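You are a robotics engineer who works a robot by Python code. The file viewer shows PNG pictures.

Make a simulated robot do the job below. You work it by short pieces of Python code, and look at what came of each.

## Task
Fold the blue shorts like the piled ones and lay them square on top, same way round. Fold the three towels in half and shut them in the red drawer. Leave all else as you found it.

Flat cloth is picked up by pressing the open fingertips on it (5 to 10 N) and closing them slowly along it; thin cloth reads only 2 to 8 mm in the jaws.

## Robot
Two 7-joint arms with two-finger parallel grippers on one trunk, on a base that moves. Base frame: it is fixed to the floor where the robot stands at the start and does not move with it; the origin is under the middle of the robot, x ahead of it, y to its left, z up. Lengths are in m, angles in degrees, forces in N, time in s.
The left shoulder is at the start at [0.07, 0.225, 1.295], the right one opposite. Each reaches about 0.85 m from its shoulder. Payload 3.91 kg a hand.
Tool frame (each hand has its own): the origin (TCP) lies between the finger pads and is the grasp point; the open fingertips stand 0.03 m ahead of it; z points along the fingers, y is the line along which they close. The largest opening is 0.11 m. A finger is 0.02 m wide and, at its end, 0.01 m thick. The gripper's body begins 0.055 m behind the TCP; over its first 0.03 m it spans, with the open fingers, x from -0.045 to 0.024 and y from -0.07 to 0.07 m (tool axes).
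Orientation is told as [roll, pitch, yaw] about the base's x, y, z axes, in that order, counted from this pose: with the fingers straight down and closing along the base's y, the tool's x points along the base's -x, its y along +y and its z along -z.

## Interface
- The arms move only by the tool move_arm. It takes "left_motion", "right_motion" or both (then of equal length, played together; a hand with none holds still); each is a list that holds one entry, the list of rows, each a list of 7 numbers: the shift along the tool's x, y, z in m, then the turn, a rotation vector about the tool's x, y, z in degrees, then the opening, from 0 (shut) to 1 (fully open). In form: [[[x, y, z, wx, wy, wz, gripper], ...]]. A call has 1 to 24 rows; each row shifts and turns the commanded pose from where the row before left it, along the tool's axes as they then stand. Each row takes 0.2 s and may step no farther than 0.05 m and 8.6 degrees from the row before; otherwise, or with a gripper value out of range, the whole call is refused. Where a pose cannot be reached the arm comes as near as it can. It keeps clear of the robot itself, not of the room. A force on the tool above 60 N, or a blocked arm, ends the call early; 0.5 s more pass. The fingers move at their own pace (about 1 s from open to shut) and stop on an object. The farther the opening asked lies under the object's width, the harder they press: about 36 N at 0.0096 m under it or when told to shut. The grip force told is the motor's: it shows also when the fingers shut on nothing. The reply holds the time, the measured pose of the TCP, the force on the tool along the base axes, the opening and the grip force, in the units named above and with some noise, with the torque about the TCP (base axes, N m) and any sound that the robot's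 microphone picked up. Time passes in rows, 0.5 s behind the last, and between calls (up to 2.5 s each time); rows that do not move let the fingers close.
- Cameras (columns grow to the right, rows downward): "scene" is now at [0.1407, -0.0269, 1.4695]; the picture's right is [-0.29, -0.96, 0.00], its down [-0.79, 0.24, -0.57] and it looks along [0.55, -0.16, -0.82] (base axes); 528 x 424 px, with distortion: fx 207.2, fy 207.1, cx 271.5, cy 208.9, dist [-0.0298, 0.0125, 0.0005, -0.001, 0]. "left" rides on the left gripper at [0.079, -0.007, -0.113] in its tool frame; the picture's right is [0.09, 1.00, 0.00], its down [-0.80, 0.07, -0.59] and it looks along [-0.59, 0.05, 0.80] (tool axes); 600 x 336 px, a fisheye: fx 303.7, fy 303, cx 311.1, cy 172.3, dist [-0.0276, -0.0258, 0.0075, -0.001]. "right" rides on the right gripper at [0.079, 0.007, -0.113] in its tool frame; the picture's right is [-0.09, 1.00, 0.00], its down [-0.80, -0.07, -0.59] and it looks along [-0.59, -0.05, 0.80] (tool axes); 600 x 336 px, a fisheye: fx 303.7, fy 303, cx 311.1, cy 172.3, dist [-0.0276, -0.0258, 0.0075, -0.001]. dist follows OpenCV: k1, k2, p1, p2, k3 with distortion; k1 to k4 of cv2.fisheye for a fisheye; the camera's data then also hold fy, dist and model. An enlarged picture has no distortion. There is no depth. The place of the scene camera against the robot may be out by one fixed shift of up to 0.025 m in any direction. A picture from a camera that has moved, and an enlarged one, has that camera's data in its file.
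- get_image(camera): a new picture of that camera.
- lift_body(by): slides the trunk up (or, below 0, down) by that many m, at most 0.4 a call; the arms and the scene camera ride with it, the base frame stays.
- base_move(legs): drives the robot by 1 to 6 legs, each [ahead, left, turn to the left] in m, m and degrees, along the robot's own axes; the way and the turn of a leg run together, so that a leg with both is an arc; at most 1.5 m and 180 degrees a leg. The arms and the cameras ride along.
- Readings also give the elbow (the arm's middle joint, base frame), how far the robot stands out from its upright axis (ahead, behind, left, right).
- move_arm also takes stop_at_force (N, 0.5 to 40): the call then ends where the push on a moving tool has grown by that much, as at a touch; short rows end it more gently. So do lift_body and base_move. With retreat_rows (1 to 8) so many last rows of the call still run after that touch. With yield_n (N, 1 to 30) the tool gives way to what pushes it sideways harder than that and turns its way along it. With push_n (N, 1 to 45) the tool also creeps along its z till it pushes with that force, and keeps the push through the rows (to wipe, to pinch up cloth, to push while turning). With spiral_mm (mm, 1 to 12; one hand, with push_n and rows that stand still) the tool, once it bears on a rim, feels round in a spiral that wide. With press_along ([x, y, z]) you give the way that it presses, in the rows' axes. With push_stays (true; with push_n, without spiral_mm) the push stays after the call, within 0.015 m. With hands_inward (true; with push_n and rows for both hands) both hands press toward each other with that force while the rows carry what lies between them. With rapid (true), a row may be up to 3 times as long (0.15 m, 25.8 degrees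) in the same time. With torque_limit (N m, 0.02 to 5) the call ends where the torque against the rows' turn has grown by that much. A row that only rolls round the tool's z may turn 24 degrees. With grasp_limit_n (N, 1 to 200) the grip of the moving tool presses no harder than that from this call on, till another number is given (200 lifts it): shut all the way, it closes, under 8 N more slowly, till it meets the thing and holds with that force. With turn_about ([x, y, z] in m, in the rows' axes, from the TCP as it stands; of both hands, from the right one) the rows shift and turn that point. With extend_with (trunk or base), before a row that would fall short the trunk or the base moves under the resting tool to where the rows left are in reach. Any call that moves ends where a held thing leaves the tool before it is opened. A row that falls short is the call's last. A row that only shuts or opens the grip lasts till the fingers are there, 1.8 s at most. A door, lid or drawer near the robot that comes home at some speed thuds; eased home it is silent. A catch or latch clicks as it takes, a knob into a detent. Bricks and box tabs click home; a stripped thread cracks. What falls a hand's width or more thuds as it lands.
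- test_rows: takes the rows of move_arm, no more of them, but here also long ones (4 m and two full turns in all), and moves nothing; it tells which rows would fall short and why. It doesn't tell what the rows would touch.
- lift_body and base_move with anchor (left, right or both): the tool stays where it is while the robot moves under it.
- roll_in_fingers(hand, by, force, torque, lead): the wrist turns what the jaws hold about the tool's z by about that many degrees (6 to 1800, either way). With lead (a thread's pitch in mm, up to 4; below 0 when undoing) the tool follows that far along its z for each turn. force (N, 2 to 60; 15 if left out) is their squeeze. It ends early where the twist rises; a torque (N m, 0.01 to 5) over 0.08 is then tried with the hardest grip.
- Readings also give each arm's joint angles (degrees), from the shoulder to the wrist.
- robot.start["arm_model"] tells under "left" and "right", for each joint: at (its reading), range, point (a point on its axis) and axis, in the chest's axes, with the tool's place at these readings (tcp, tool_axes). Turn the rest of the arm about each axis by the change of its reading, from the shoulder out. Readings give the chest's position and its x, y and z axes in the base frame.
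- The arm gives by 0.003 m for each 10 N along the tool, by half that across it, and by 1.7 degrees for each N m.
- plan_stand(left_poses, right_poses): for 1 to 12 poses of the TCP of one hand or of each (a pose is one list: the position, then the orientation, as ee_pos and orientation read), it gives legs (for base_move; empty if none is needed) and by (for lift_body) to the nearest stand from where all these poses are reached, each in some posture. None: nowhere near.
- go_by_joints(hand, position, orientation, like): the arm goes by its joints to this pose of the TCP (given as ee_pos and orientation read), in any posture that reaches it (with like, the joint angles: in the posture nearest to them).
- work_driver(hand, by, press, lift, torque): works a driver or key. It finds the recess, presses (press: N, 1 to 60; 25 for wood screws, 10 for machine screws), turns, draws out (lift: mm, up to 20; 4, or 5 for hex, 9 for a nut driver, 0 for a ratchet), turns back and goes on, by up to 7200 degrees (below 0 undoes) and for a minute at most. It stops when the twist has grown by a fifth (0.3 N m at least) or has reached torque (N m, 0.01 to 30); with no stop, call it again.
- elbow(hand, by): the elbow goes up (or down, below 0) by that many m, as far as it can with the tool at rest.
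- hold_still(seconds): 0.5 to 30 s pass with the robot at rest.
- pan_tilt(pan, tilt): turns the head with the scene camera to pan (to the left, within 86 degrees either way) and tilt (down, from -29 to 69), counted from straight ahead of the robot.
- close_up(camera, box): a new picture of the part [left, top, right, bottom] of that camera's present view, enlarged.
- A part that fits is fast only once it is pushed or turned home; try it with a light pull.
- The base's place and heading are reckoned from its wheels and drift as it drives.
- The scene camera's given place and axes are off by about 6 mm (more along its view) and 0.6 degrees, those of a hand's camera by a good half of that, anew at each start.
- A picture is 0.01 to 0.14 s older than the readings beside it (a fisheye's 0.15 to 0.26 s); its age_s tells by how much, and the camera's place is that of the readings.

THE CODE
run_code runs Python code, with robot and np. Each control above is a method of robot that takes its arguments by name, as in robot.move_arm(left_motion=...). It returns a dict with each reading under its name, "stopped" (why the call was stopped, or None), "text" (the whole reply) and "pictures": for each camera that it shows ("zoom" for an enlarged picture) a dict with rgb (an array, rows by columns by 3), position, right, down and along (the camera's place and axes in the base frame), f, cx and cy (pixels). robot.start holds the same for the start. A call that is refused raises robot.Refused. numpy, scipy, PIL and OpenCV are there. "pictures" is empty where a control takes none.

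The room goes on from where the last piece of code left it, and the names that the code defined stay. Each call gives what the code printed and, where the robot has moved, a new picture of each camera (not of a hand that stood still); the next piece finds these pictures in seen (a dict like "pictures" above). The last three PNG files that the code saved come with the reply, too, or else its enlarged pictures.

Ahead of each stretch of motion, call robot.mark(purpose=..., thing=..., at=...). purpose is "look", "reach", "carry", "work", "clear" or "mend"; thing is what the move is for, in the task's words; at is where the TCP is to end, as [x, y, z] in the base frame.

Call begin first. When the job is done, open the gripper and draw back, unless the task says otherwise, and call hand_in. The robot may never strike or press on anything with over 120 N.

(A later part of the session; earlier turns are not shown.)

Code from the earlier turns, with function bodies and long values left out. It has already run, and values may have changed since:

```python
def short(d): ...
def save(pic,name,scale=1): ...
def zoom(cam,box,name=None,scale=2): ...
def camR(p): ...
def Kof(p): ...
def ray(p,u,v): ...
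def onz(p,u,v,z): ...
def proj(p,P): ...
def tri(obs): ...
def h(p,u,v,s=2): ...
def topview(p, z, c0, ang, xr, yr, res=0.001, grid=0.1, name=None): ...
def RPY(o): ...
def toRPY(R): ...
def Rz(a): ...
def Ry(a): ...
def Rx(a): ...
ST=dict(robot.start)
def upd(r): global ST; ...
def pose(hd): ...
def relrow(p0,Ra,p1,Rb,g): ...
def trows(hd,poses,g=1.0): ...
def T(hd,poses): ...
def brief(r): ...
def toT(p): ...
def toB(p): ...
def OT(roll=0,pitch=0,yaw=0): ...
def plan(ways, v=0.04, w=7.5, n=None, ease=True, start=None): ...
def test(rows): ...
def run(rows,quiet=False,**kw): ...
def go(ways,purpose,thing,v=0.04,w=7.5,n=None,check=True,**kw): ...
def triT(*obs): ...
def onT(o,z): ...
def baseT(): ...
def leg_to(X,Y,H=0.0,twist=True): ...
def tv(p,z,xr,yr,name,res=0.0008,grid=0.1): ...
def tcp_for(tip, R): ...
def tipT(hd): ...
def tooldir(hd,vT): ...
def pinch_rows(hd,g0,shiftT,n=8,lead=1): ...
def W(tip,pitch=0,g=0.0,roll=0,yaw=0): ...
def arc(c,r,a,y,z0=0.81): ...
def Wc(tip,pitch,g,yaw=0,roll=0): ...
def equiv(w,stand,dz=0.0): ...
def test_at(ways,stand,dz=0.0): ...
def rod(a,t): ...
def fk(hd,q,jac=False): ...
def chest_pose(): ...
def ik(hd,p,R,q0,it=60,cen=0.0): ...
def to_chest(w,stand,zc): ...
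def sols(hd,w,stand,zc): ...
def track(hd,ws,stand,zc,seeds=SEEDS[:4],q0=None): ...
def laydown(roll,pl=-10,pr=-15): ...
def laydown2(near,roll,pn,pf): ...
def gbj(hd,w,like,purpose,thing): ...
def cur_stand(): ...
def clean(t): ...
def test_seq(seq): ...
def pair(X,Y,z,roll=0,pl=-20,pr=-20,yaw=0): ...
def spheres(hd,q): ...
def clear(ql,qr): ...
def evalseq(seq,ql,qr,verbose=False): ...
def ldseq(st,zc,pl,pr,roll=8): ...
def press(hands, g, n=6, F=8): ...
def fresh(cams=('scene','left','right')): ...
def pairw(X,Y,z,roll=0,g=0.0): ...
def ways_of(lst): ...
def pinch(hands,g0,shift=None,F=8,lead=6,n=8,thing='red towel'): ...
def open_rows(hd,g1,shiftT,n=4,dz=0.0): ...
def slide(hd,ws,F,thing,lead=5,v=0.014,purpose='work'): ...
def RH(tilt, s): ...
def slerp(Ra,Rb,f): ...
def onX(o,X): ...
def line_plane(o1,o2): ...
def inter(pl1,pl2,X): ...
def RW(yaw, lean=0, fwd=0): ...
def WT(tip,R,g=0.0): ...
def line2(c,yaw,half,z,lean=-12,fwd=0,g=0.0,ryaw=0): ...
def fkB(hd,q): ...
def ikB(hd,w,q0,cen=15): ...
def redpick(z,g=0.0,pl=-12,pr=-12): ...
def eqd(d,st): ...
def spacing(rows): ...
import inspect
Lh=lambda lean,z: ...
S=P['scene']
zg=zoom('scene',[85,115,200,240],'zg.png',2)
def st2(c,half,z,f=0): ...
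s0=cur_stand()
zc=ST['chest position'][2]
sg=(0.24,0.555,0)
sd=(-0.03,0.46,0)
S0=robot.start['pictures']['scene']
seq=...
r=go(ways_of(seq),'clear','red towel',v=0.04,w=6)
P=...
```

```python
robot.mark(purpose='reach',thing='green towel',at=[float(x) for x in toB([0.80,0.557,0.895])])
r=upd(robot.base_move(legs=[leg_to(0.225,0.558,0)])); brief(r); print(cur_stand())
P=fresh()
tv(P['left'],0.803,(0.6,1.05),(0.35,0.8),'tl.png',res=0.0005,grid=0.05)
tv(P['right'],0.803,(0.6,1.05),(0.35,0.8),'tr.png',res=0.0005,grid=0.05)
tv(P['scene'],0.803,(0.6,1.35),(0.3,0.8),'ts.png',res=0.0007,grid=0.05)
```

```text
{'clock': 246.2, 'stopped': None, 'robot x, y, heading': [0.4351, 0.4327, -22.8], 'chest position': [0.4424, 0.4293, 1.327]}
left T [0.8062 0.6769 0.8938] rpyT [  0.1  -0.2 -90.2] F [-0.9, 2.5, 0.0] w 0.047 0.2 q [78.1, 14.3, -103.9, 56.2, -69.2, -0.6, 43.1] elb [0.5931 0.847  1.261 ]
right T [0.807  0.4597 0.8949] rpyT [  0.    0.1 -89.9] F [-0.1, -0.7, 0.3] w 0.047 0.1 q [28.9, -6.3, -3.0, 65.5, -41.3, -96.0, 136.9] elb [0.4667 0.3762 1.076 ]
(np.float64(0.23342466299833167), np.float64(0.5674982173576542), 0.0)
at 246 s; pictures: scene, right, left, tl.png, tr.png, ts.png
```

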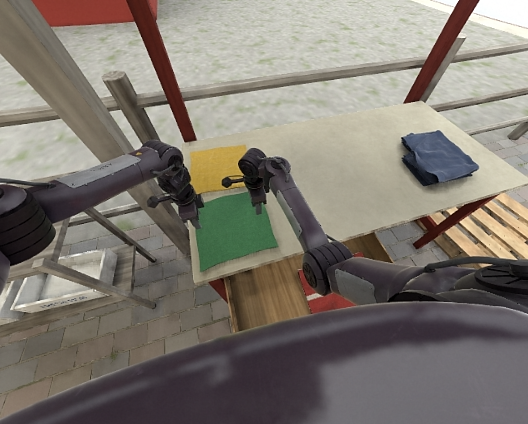

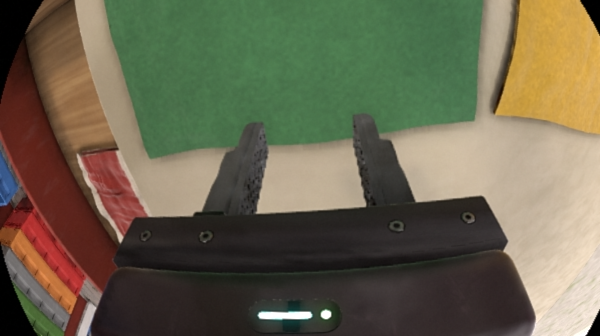

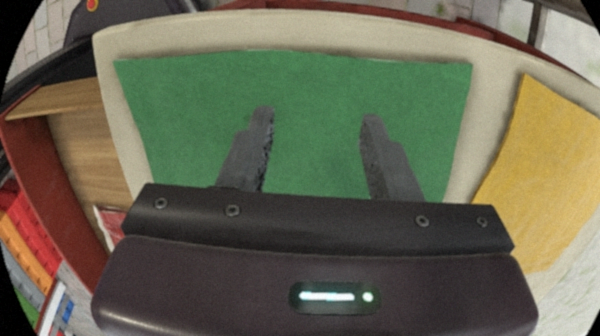

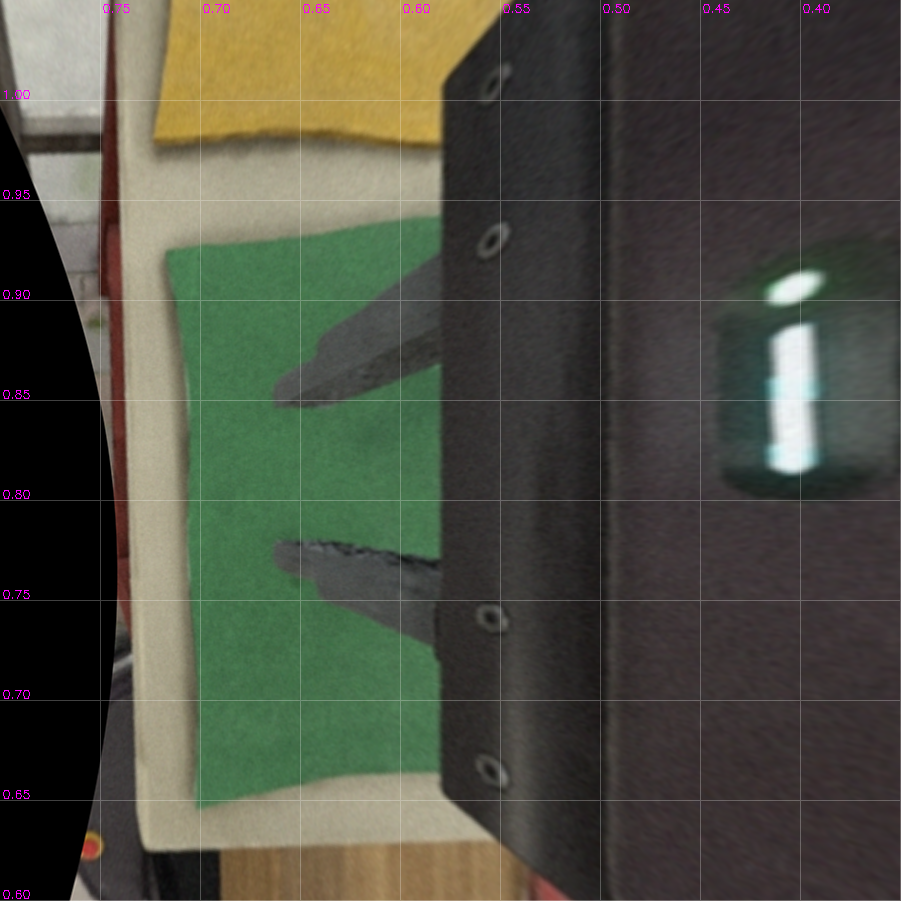

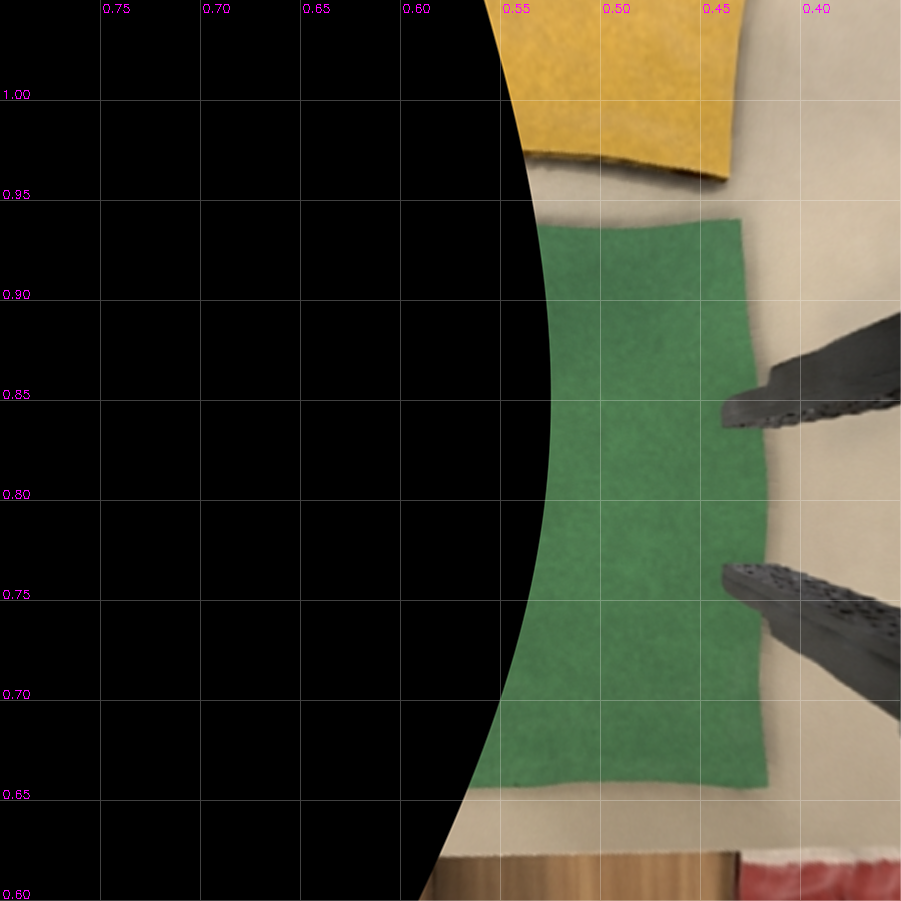

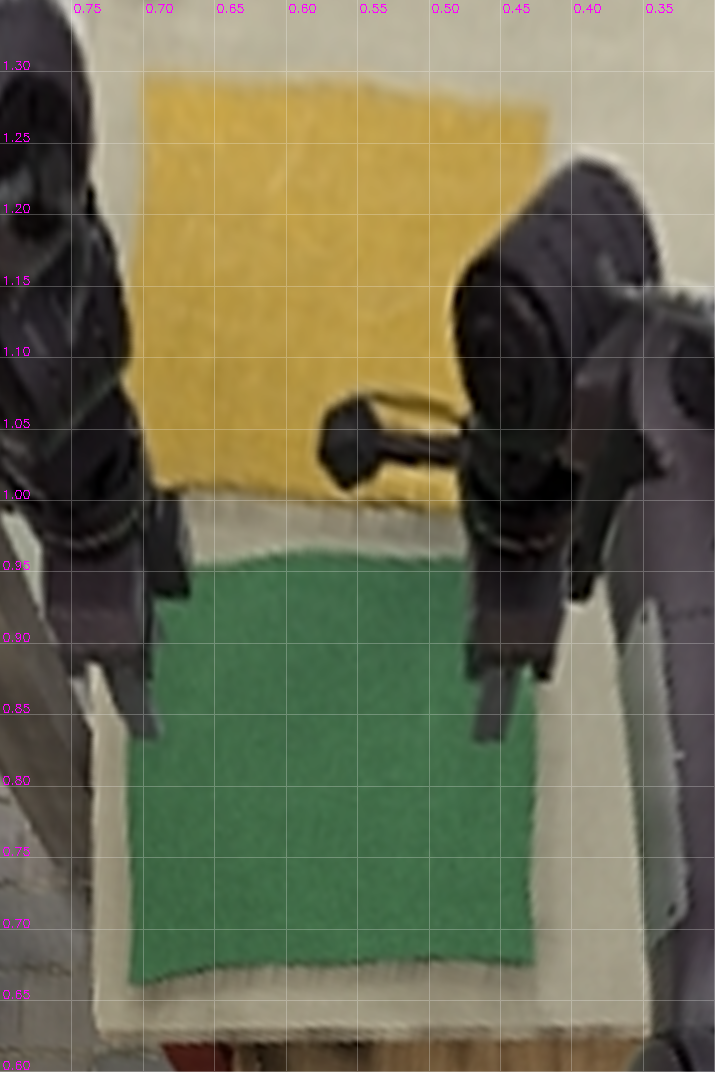

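```python
Rv=RW(-90,0,0)
def two(xl,yl,xr,yr,z,g,f=0): return {'left':WT([xl,yl,z],RW(-90,0,f),g),'right':WT([xr,yr,z],RW(-90,0,f),g)}
r=go(ways_of([two(0.785,0.669,0.793,0.456,0.83,0.42),two(0.784,0.669,0.792,0.456,0.808,0.42)]),'reach','green towel',v=0.02)
r=pinch(['left','right'],0.42,F=9,thing='green towel')
P=fresh(); save(P['left'],'l.png',2); save(P['right'],'r.png',2); z=zoom('scene',[170,160,310,290],'z.png',2)
```

```text
{'clock': 248.5, 'stopped': None, 'robot x, y, heading': [0.4351, 0.4327, -22.8], 'chest position': [0.4419, 0.4292, 1.327]}
left T [0.784  0.6692 0.838 ] rpyT [  0.1  -0.2 -90.2] F [-1.0, 0.6, 0.7] w 0.047 0.2 q [72.0, 12.8, -105.3, 54.3, -63.9, -3.5, 42.9] elb [0.5853 0.8394 1.23  ]
right T [0.7917 0.4562 0.8381] rpyT [  0.    0.2 -90. ] F [2.6, -0.7, 2.1] w 0.047 0.0 q [26.3, -2.3, -9.0, 61.2, -37.8, -86.5, 136.8] elb [0.4551 0.3573 1.067 ]
>> left joints allow a turn about the tool's z of: [240.0, -270.0]
>> right joints allow a turn about the tool's z of: [100.0, -360.0]
{'clock': 253.4, 'stopped': None, 'robot x, y, heading': [0.4351, 0.4327, -22.8], 'chest position': [0.4396, 0.4301, 1.327]}
left T [0.7844 0.6676 0.8329] rpyT [  0.2  -0.1 -90. ] F [-0.8, -0.6, 9.2] w 0.0046 36.3 q [71.2, 11.5, -105.4, 51.9, -63.4, -3.2, 42.1] elb [0.585  0.8328 1.226 ]
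right T [0.7928 0.4571 0.8337] rpyT [  0.3   0.1 -90. ] F [1.2, -0.5, 8.9] w 0.0046 35.8 q [26.9, -1.9, -10.2, 59.7, -36.5, -85.0, 136.4] elb [0.4581 0.3553 1.069 ]
>> left_mean force: [-0.97, -0.02, 8.07]
>> right_mean force: [1.84, -0.3, 7.72]
>> left joints allow a turn about the tool's z of: [240.0, -270.0]
>> right joints allow a turn about the tool's z of: [90.0, -360.0]
[array([0.7845, 0.6676, 0.8029]), array([0.793 , 0.4572, 0.8037])]
at 253 s; pictures: scene, right, left, l.png, r.png, z.png
```

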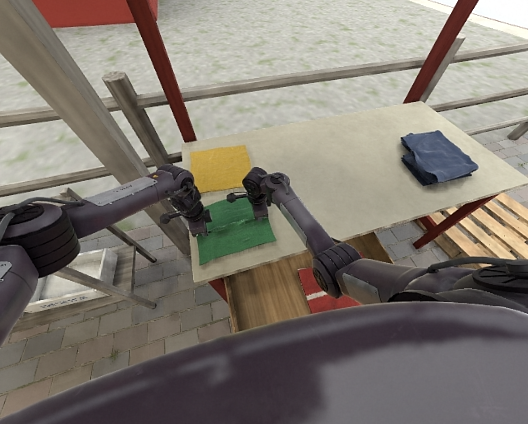

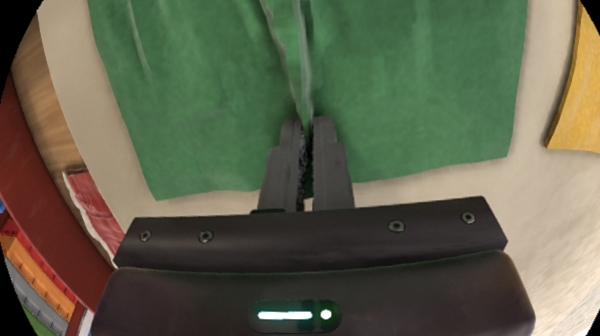

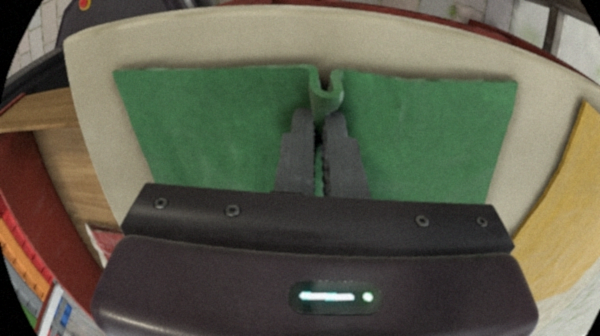

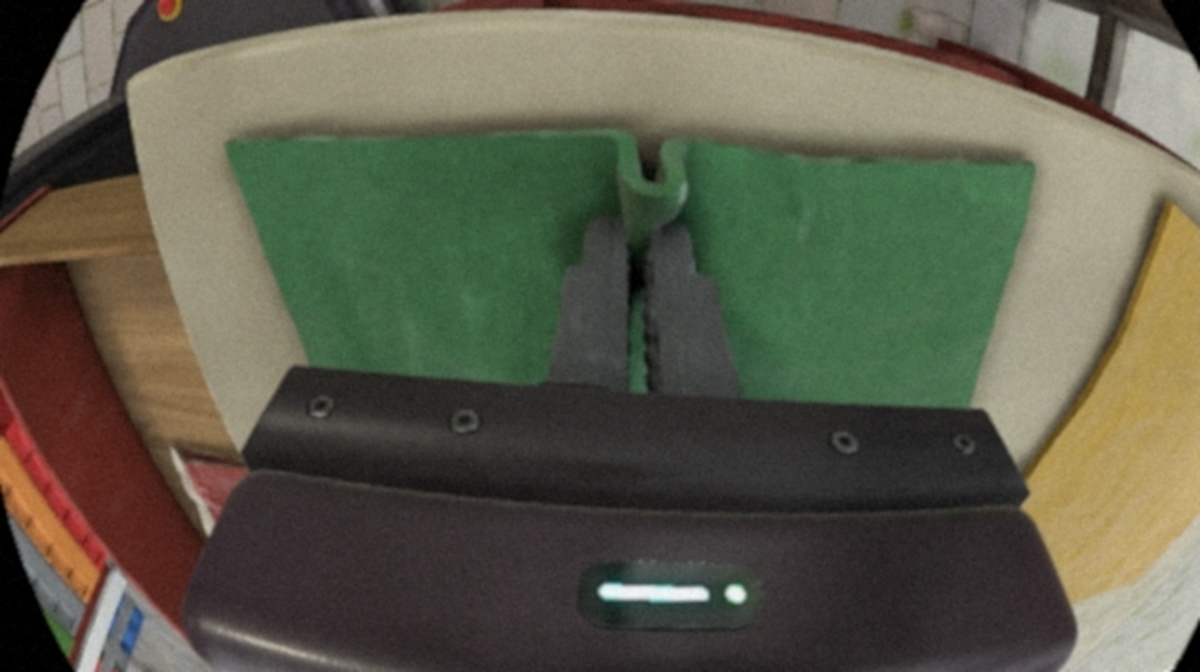

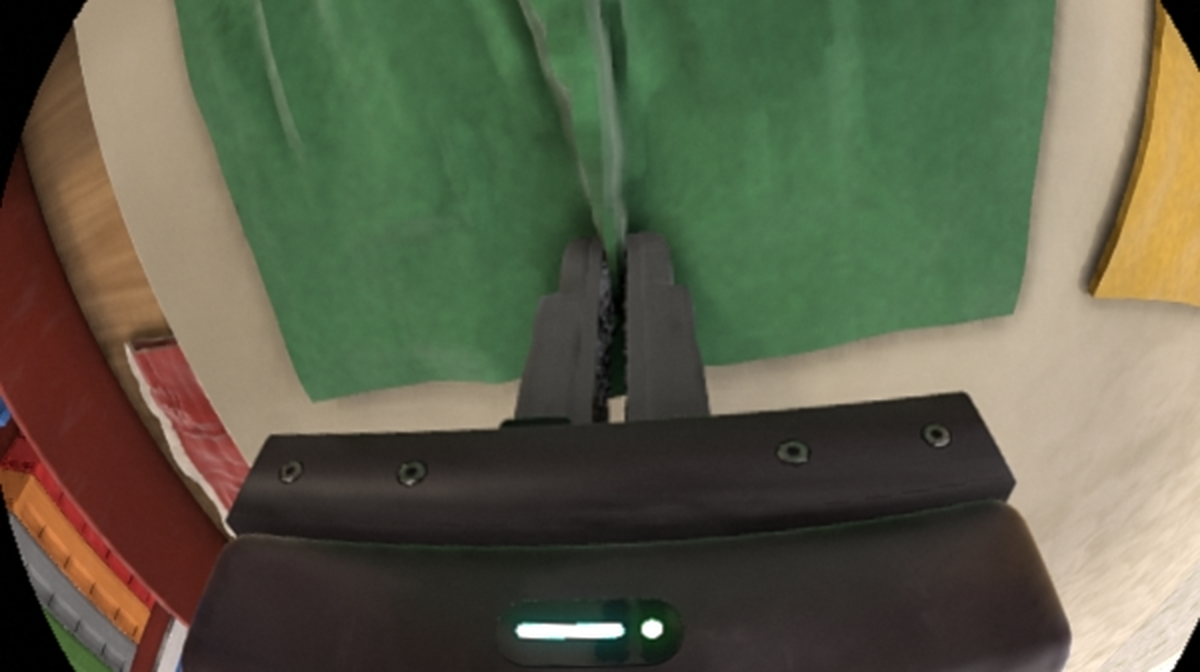

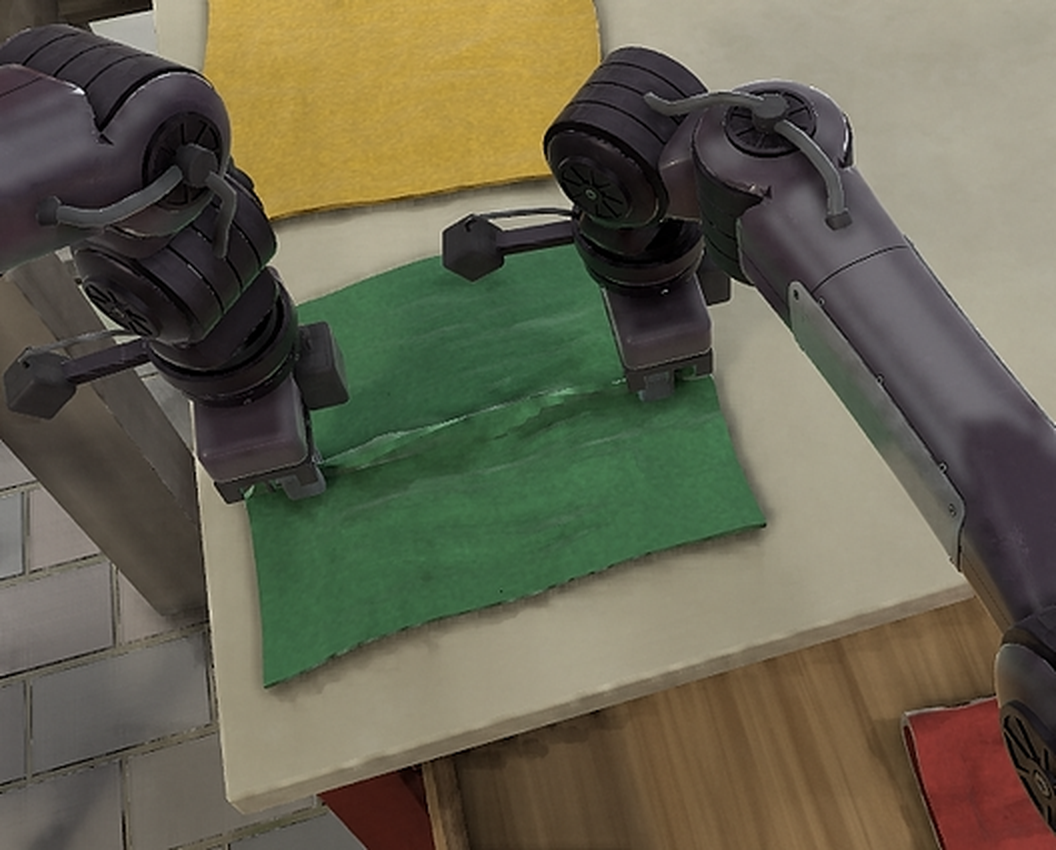

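```python
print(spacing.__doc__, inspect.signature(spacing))
half=0.1055
s0=cur_stand(); zc=ST['chest position'][2]
for X0 in (-0.03,-0.05):
  sd=(X0,0.47,0); d=0.788-s0[0]+X0
  seq=[(st2((0.788,0.5625),half,z),s0,zc) for z in (0.84,0.88,0.91,0.935)]+[(st2((x,0.465),half,z,f),sd,zc) for x,z,f in [(d,0.935,0),(0.49,0.905,0),(0.45,0.87,0),(0.41,0.835,0),(0.375,0.80,0),(0.365,0.765,0),(0.40,0.745,3),(0.45,0.72,8),(0.50,0.69,14),(0.556,0.655,20)]]
  print(X0,test_seq(seq))
```

```text
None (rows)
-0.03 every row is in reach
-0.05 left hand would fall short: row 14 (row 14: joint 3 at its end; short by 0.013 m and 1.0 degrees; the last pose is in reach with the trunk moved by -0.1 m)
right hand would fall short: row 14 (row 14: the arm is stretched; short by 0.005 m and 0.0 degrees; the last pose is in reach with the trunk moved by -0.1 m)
at 253 s; pictures: scene
```

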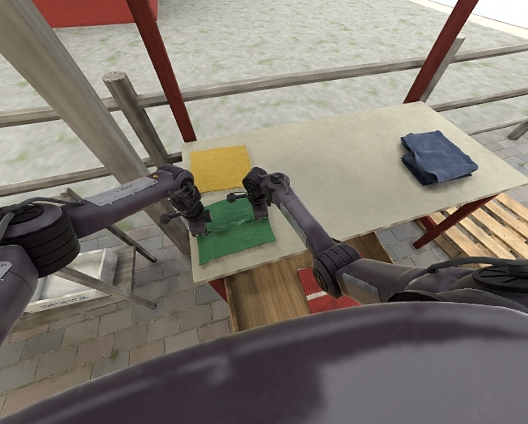

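```python
r=go(ways_of([two(0.7855,0.6675,0.792,0.457,0.83,0),st2((0.788,0.5623),0.1055,0.88),st2((0.788,0.5623),0.1055,0.935)]),'work','green towel',v=0.018)
P=fresh(); save(P['left'],'l.png',2); save(P['right'],'r.png',2); z=zoom('scene',[160,140,310,290],'z.png',2)
```

```text
{'clock': 257.2, 'stopped': None, 'robot x, y, heading': [0.4352, 0.4327, -22.8], 'chest position': [0.4421, 0.4294, 1.3272]}
left T [0.7878 0.6688 0.9618] rpyT [  0.   -0.1 -90. ] F [-0.4, -0.1, -0.3] w 0.0043 36.4 q [86.5, 18.9, -104.1, 70.5, -74.3, 1.7, 52.3] elb [0.5938 0.8712 1.305 ]
right T [0.7874 0.4562 0.9599] rpyT [ -0.4   0.1 -90. ] F [1.9, 0.8, 0.4] w 0.0043 36.2 q [23.7, -6.7, -9.6, 83.1, -6.8, -107.8, 108.1] elb [0.4423 0.3801 1.063 ]
>> left joints allow a turn about the tool's z of: [250.0, -120.0]
>> right joints allow a turn about the tool's z of: [110.0, -40.0]
at 259 s; pictures: scene, right, left, l.png, r.png, z.png
```

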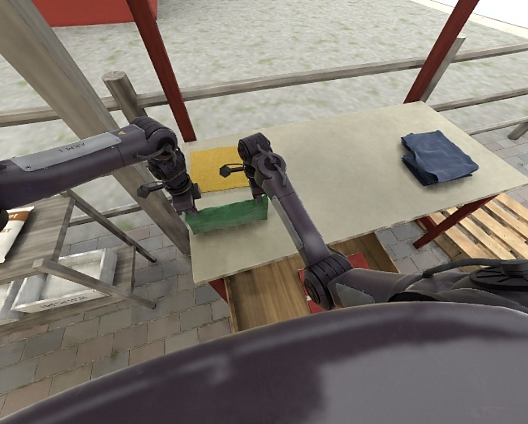

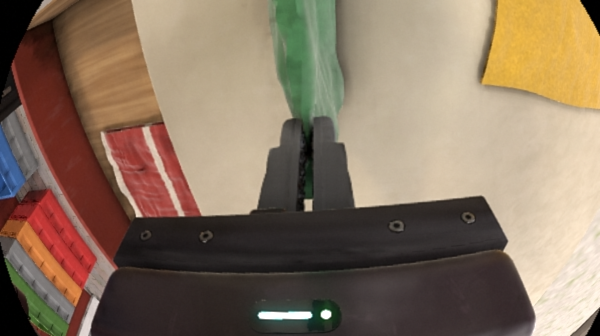

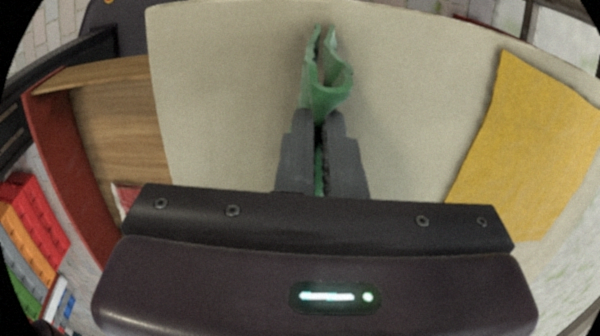

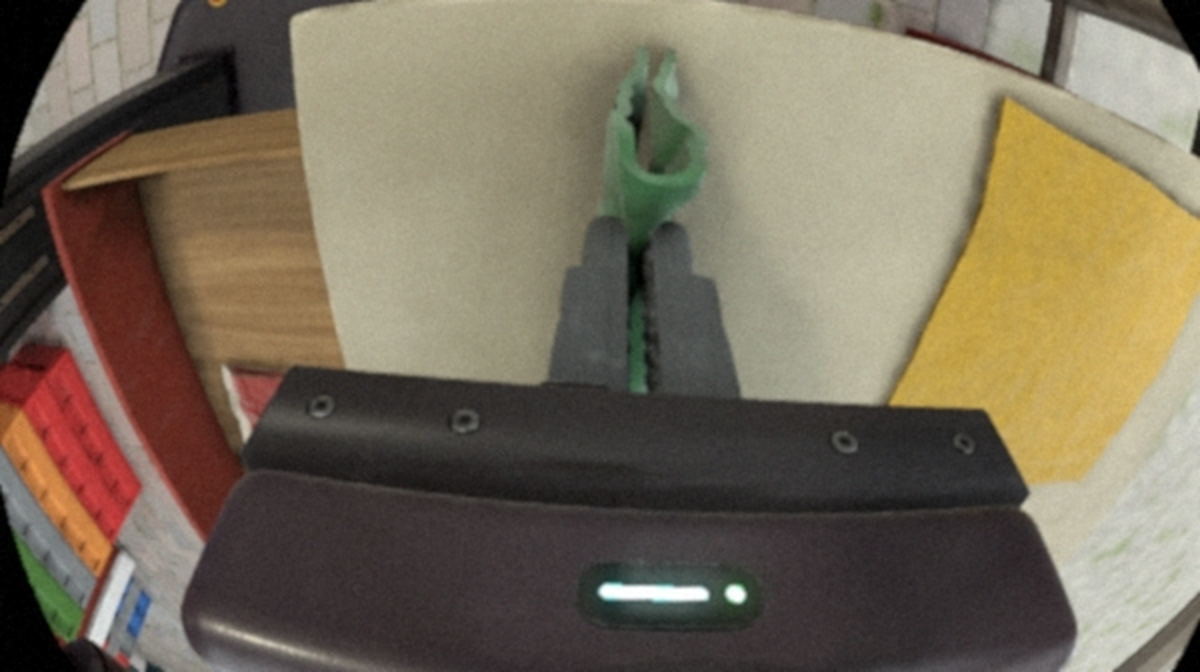

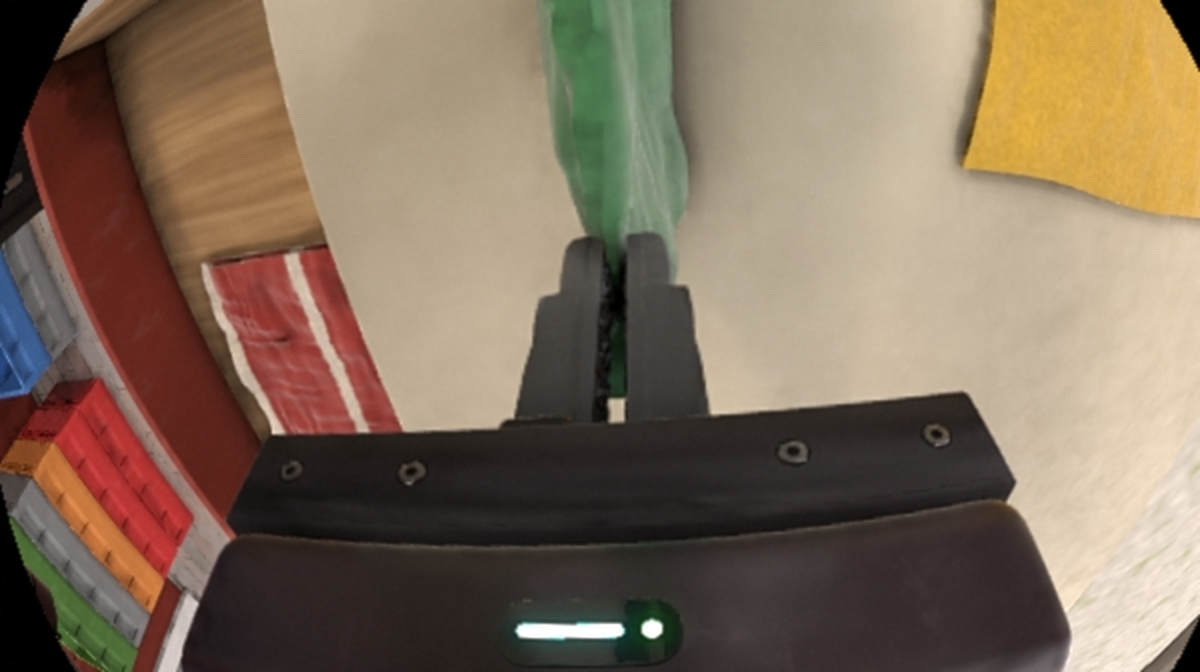

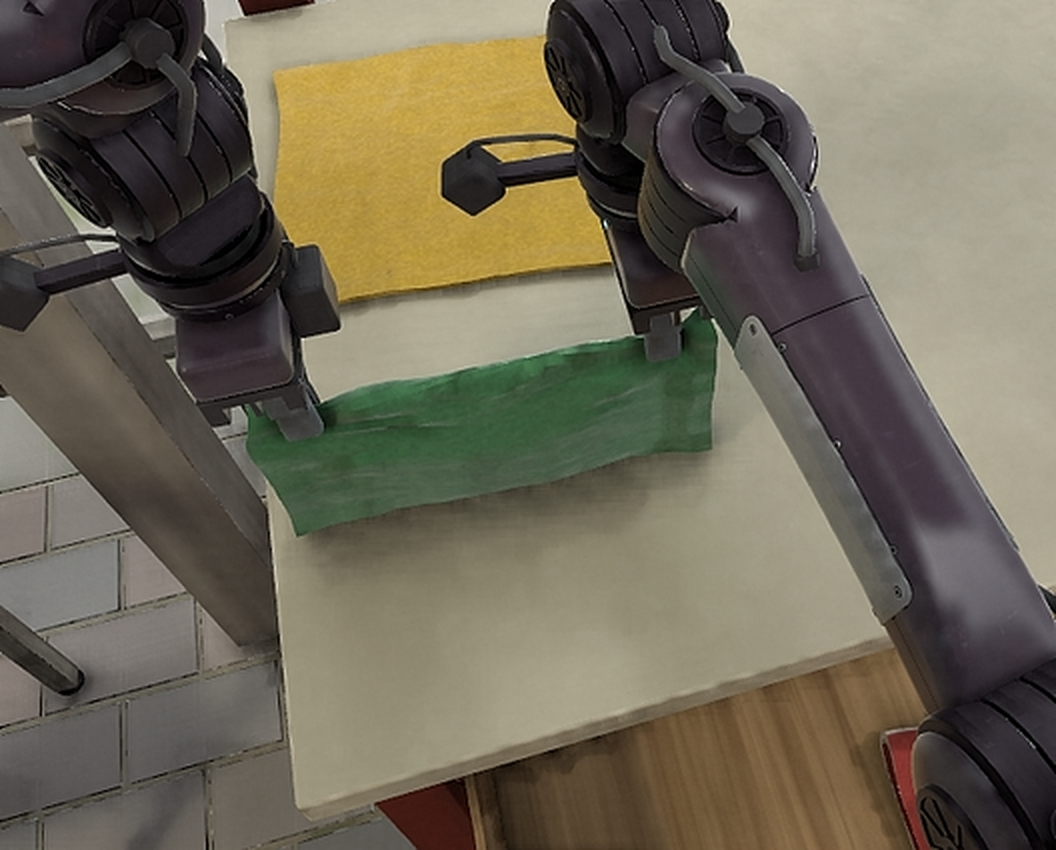

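```python
robot.mark(purpose='carry',thing='green towel',at=[float(x) for x in toB([0.535,0.458,0.96])])
r=upd(robot.base_move(legs=[leg_to(-0.015,0.465,0)])); brief(r); print(cur_stand())
P=fresh()
tv(P['left'],0.643,(0.25,0.7),(0.2,0.7),'tl.png',res=0.0005,grid=0.05)
tv(P['scene'],0.643,(0.2,0.75),(-0.05,0.7),'ts.png',res=0.0007,grid=0.05)
z=zoom('scene',[150,150,350,350],'z.png',2)
```

```text
{'clock': 261.1, 'stopped': None, 'robot x, y, heading': [0.1566, 0.4375, -23.0], 'chest position': [0.1646, 0.4326, 1.3273]}
left T [0.531  0.564  0.9622] rpyT [ -0.1   0.1 -89.9] F [-1.6, -0.9, -0.9] w 0.0043 35.8 q [86.5, 18.6, -104.2, 70.0, -74.5, 1.9, 52.3] elb [0.3381 0.7648 1.305 ]
right T [0.531  0.3515 0.96  ] rpyT [ -0.4   0.1 -90. ] F [3.4, 2.4, 1.2] w 0.0043 35.5 q [23.8, -6.7, -9.6, 82.9, -6.9, -107.7, 108.1] elb [0.1867 0.2759 1.063 ]
(np.float64(-0.025174299534035872), np.float64(0.4640000696583683), -0.1999999999999993)
at 262 s; pictures: scene, right, left, tl.png, ts.png, z.png
```

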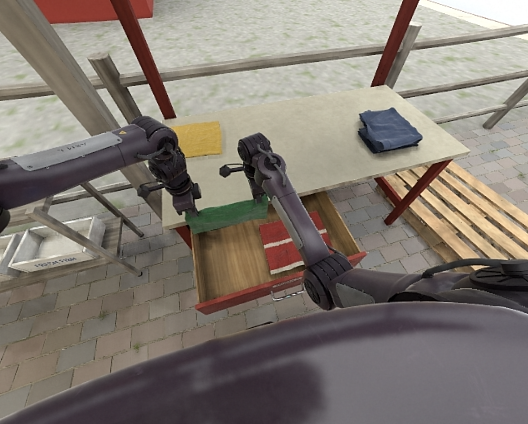

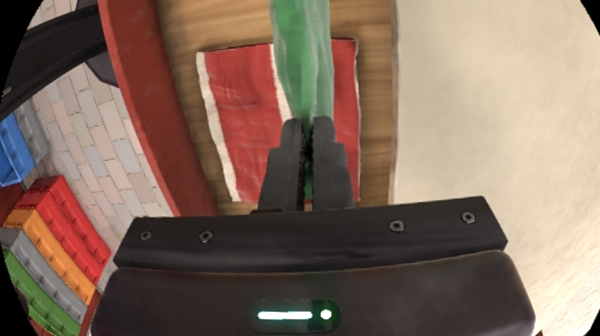

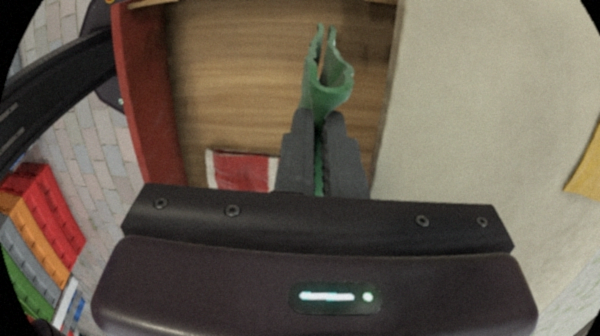

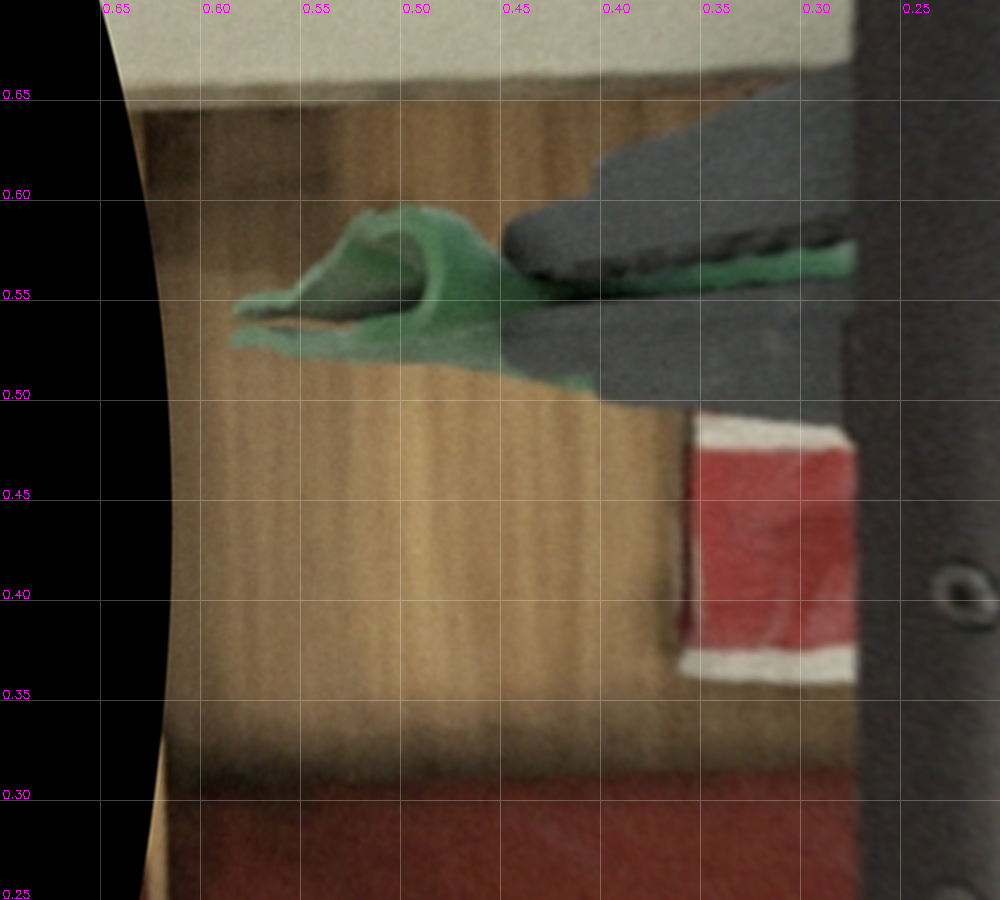

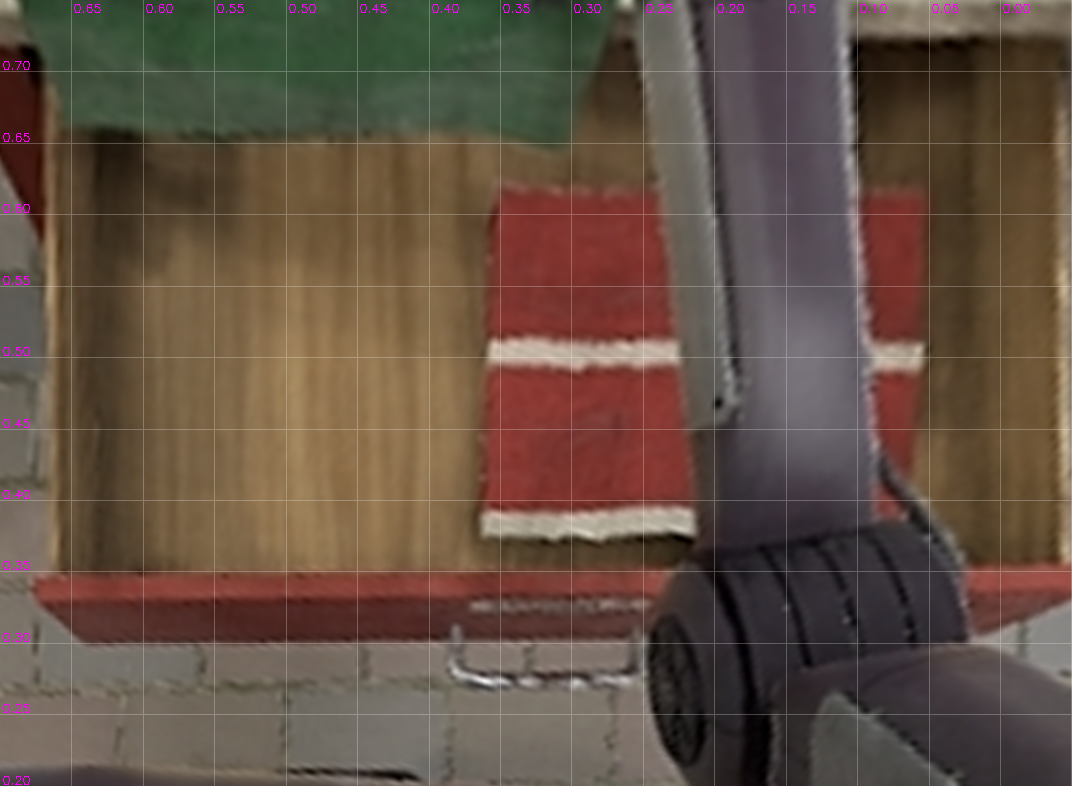

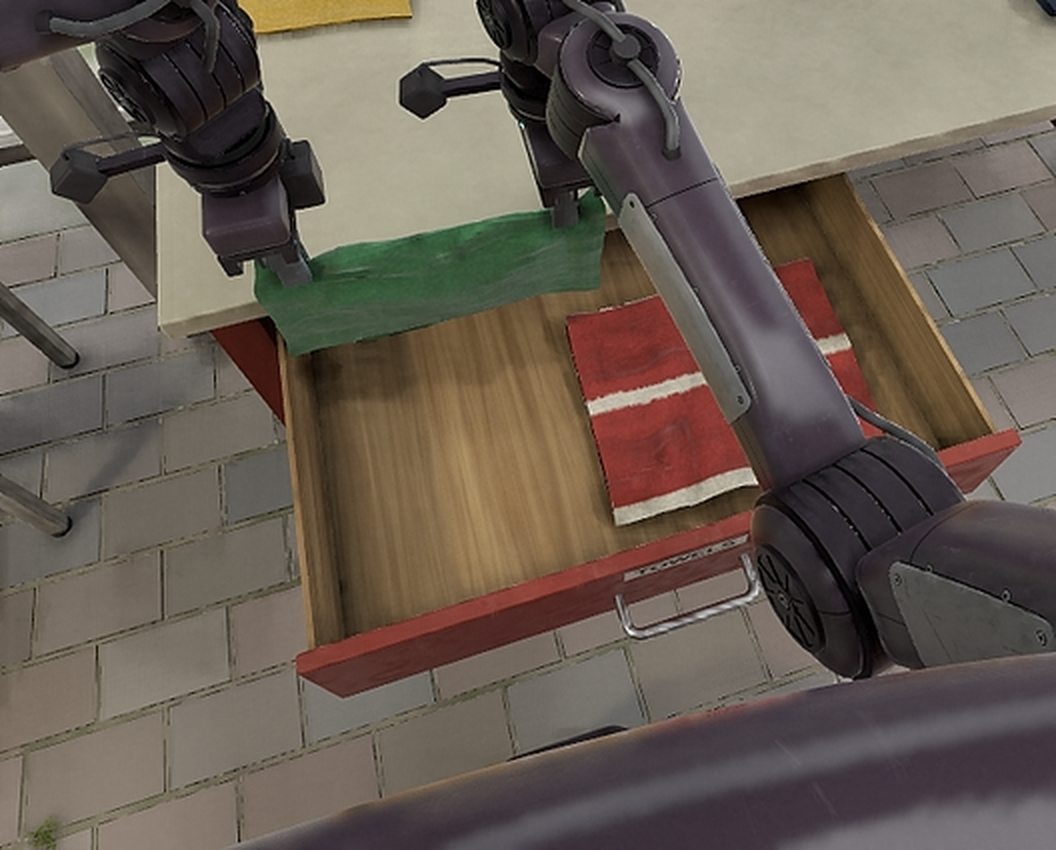

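```python
half=0.1058
path=[(0.475,0.885,0),(0.42,0.825,0),(0.395,0.785,0),(0.405,0.763,2),(0.44,0.74,7),(0.485,0.706,13),(0.522,0.675,18),(0.545,0.659,21)]
L=[st2((x,0.461),half,z,f) for x,z,f in path]
rows=plan(ways_of(L),0.018,5); print(len(rows['left']),test(rows),spacing(rows))
r=go(ways_of(L),'carry','green towel',v=0.018,w=5)
print(tipT('left'),tipT('right'))
P=fresh(); save(P['left'],'l.png',2); save(P['right'],'r.png',2); z=zoom('scene',[170,200,310,320],'z.png',2)
```

```text
24 every row is in reach [0.212 0.212 0.212 0.212 0.212 0.212 0.212 0.212 0.212 0.212 0.212 0.212 0.212 0.212 0.212 0.212 0.212 0.212 0.212 0.212 0.212 0.212 0.212 0.212]
{'clock': 267.5, 'stopped': None, 'robot x, y, heading': [0.1566, 0.4374, -23.0], 'chest position': [0.1643, 0.4327, 1.3276]}
left T [0.5345 0.5667 0.687 ] rpyT [ 20.9   0.1 -89.9] F [-2.0, 0.3, -0.4] w 0.0043 35.9 q [54.9, 4.4, -120.5, 36.8, -27.4, -13.2, 41.1] elb [0.2877 0.6937 1.147 ]
right T [0.5346 0.3557 0.6876] rpyT [ 20.8  -0.1 -89.8] F [0.2, 1.4, 3.2] w 0.0043 36.3 q [21.0, -1.4, -25.5, 41.9, 1.8, -42.4, 114.1] elb [0.1731 0.2539 1.054 ]
>> left joints allow a turn about the tool's z of: [230.0, -250.0]
>> right joints allow a turn about the tool's z of: [30.0, -360.0]
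[0.5452 0.5668 0.659 ] [0.5453 0.3557 0.6596]
at 267 s; pictures: scene, right, left, l.png, r.png, z.png
```

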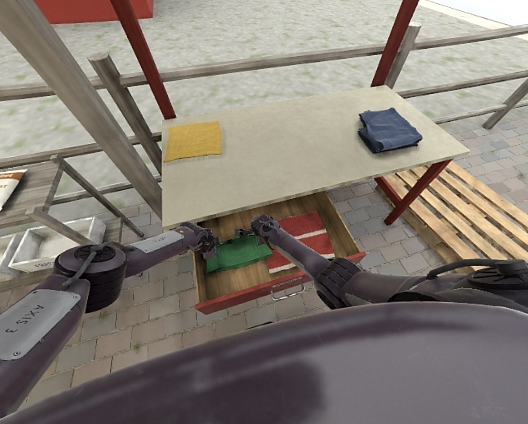

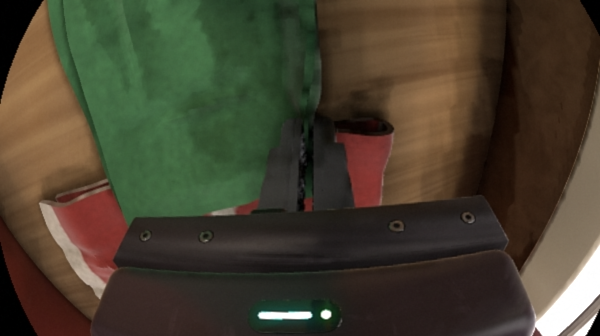

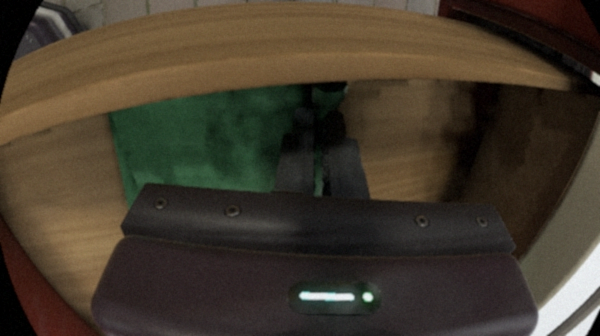

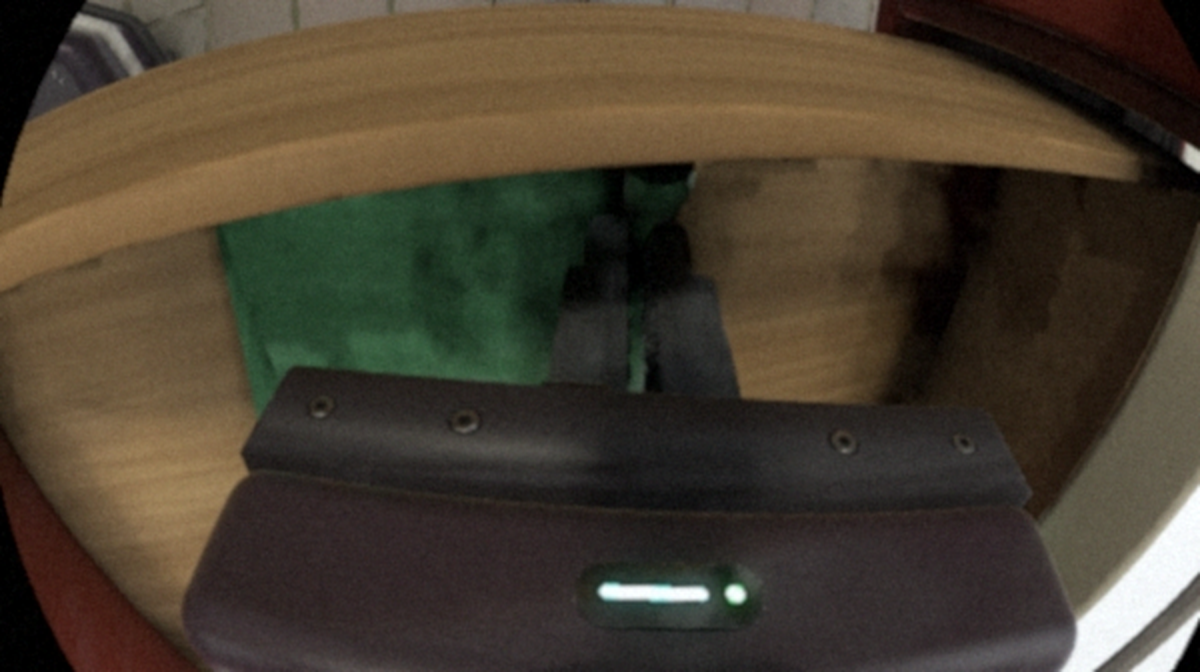

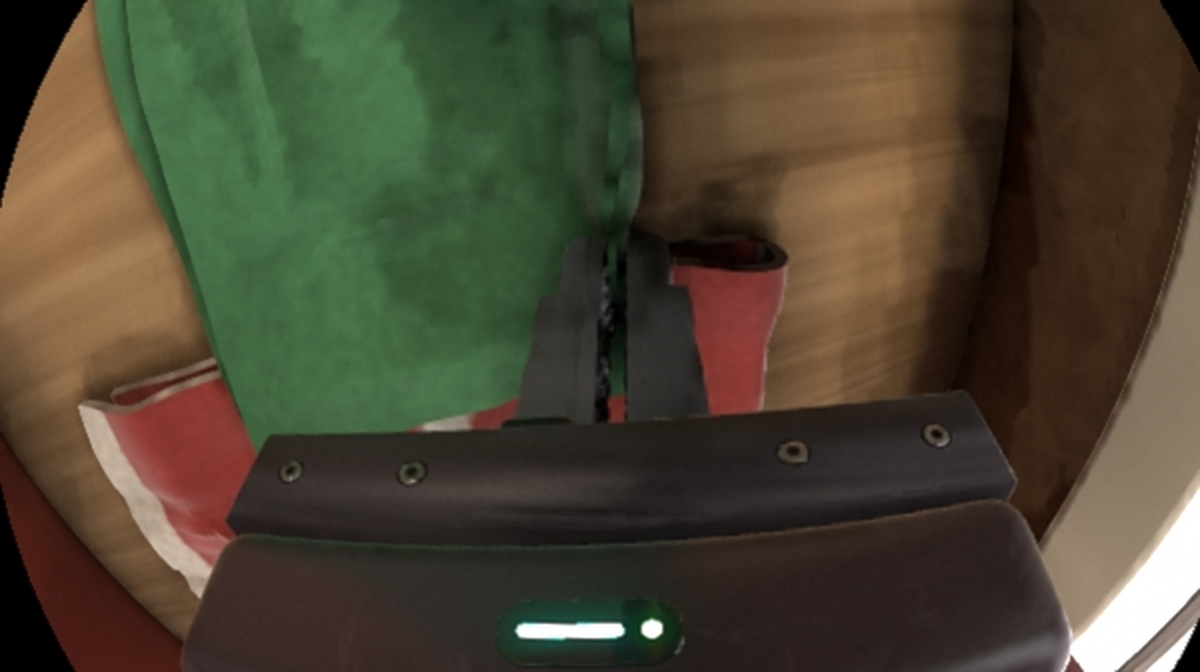

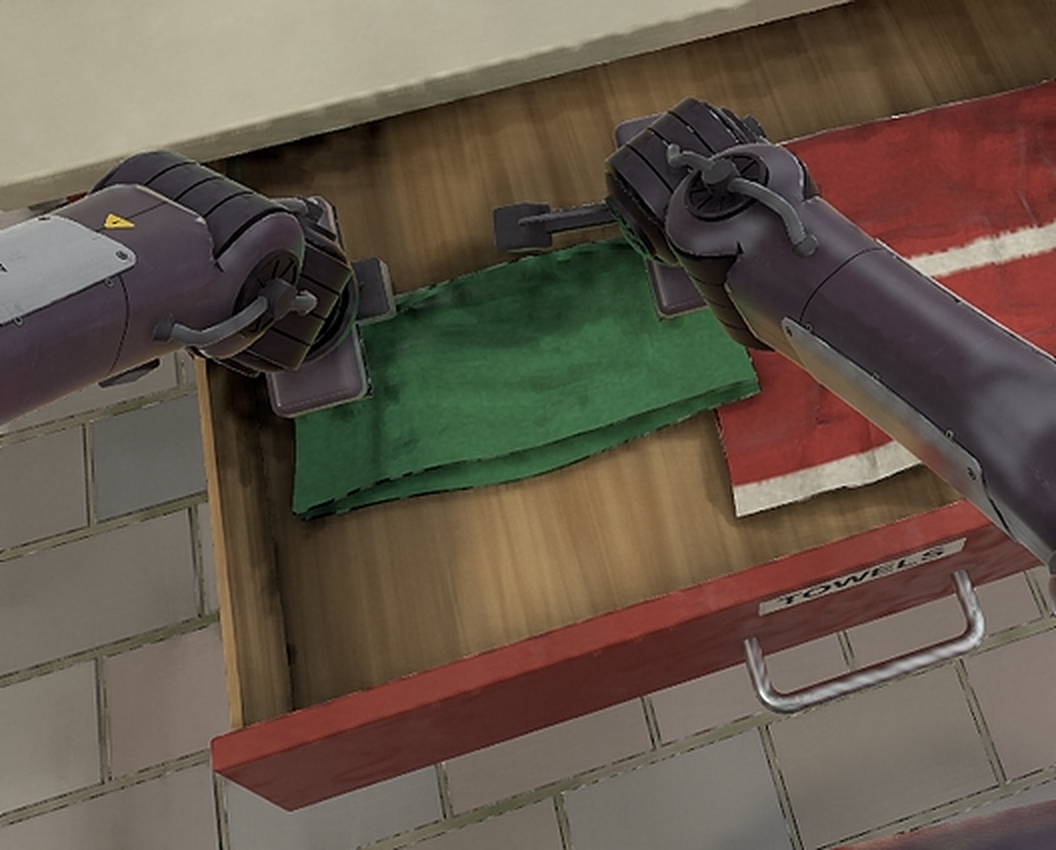

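```python
def sg2(x,z,f,g,y=0.461,hf=half): return line2((x,y),-90,hf,z,0,f,g)
robot.mark(purpose='clear',thing='green towel',at=[float(x) for x in toB([0.53,0.461,0.89])])
rows=plan(ways_of([sg2(0.547,0.663,21,0.2)]),0.018,5,n=3)
rows={k:v+[[0,0,0,0,0,0,0.2]]*2 for k,v in rows.items()}
r=run(rows,quiet=True)
L=[sg2(0.560,0.670,21,0.2),sg2(0.564,0.695,21,0.2),sg2(0.555,0.76,20,0.1),sg2(0.56,0.865,20,0.0,0.463,0.108)]
r=go(ways_of(L),'clear','green towel',v=0.025,w=5)
P=fresh(); save(P['left'],'l.png',2); save(P['right'],'r.png',2); z=zoom('scene',[170,200,310,320],'z.png',2)
```

```text
{'clock': 271.5, 'stopped': None, 'robot x, y, heading': [0.1566, 0.4374, -23.0], 'chest position': [0.1649, 0.4328, 1.3269]}
left T [0.5498 0.5709 0.8942] rpyT [ 20.    0.1 -90.3] F [0.1, 1.8, 1.2] w 0.0 24.9 q [81.3, 23.9, -112.1, 79.9, -51.8, -20.2, 54.0] elb [0.3255 0.792  1.277 ]
right T [0.5499 0.3555 0.8937] rpyT [ 20.    0.1 -89.9] F [0.6, 0.2, 1.6] w 0.0 28.6 q [14.7, 2.3, -19.8, 85.4, -2.6, -79.4, 112.5] elb [0.143  0.2326 1.042 ]
>> left joints allow a turn about the tool's z of: [250.0, -280.0]
>> right joints allow a turn about the tool's z of: [90.0, -360.0]
at 272 s; pictures: scene, right, left, l.png, r.png, z.png
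```

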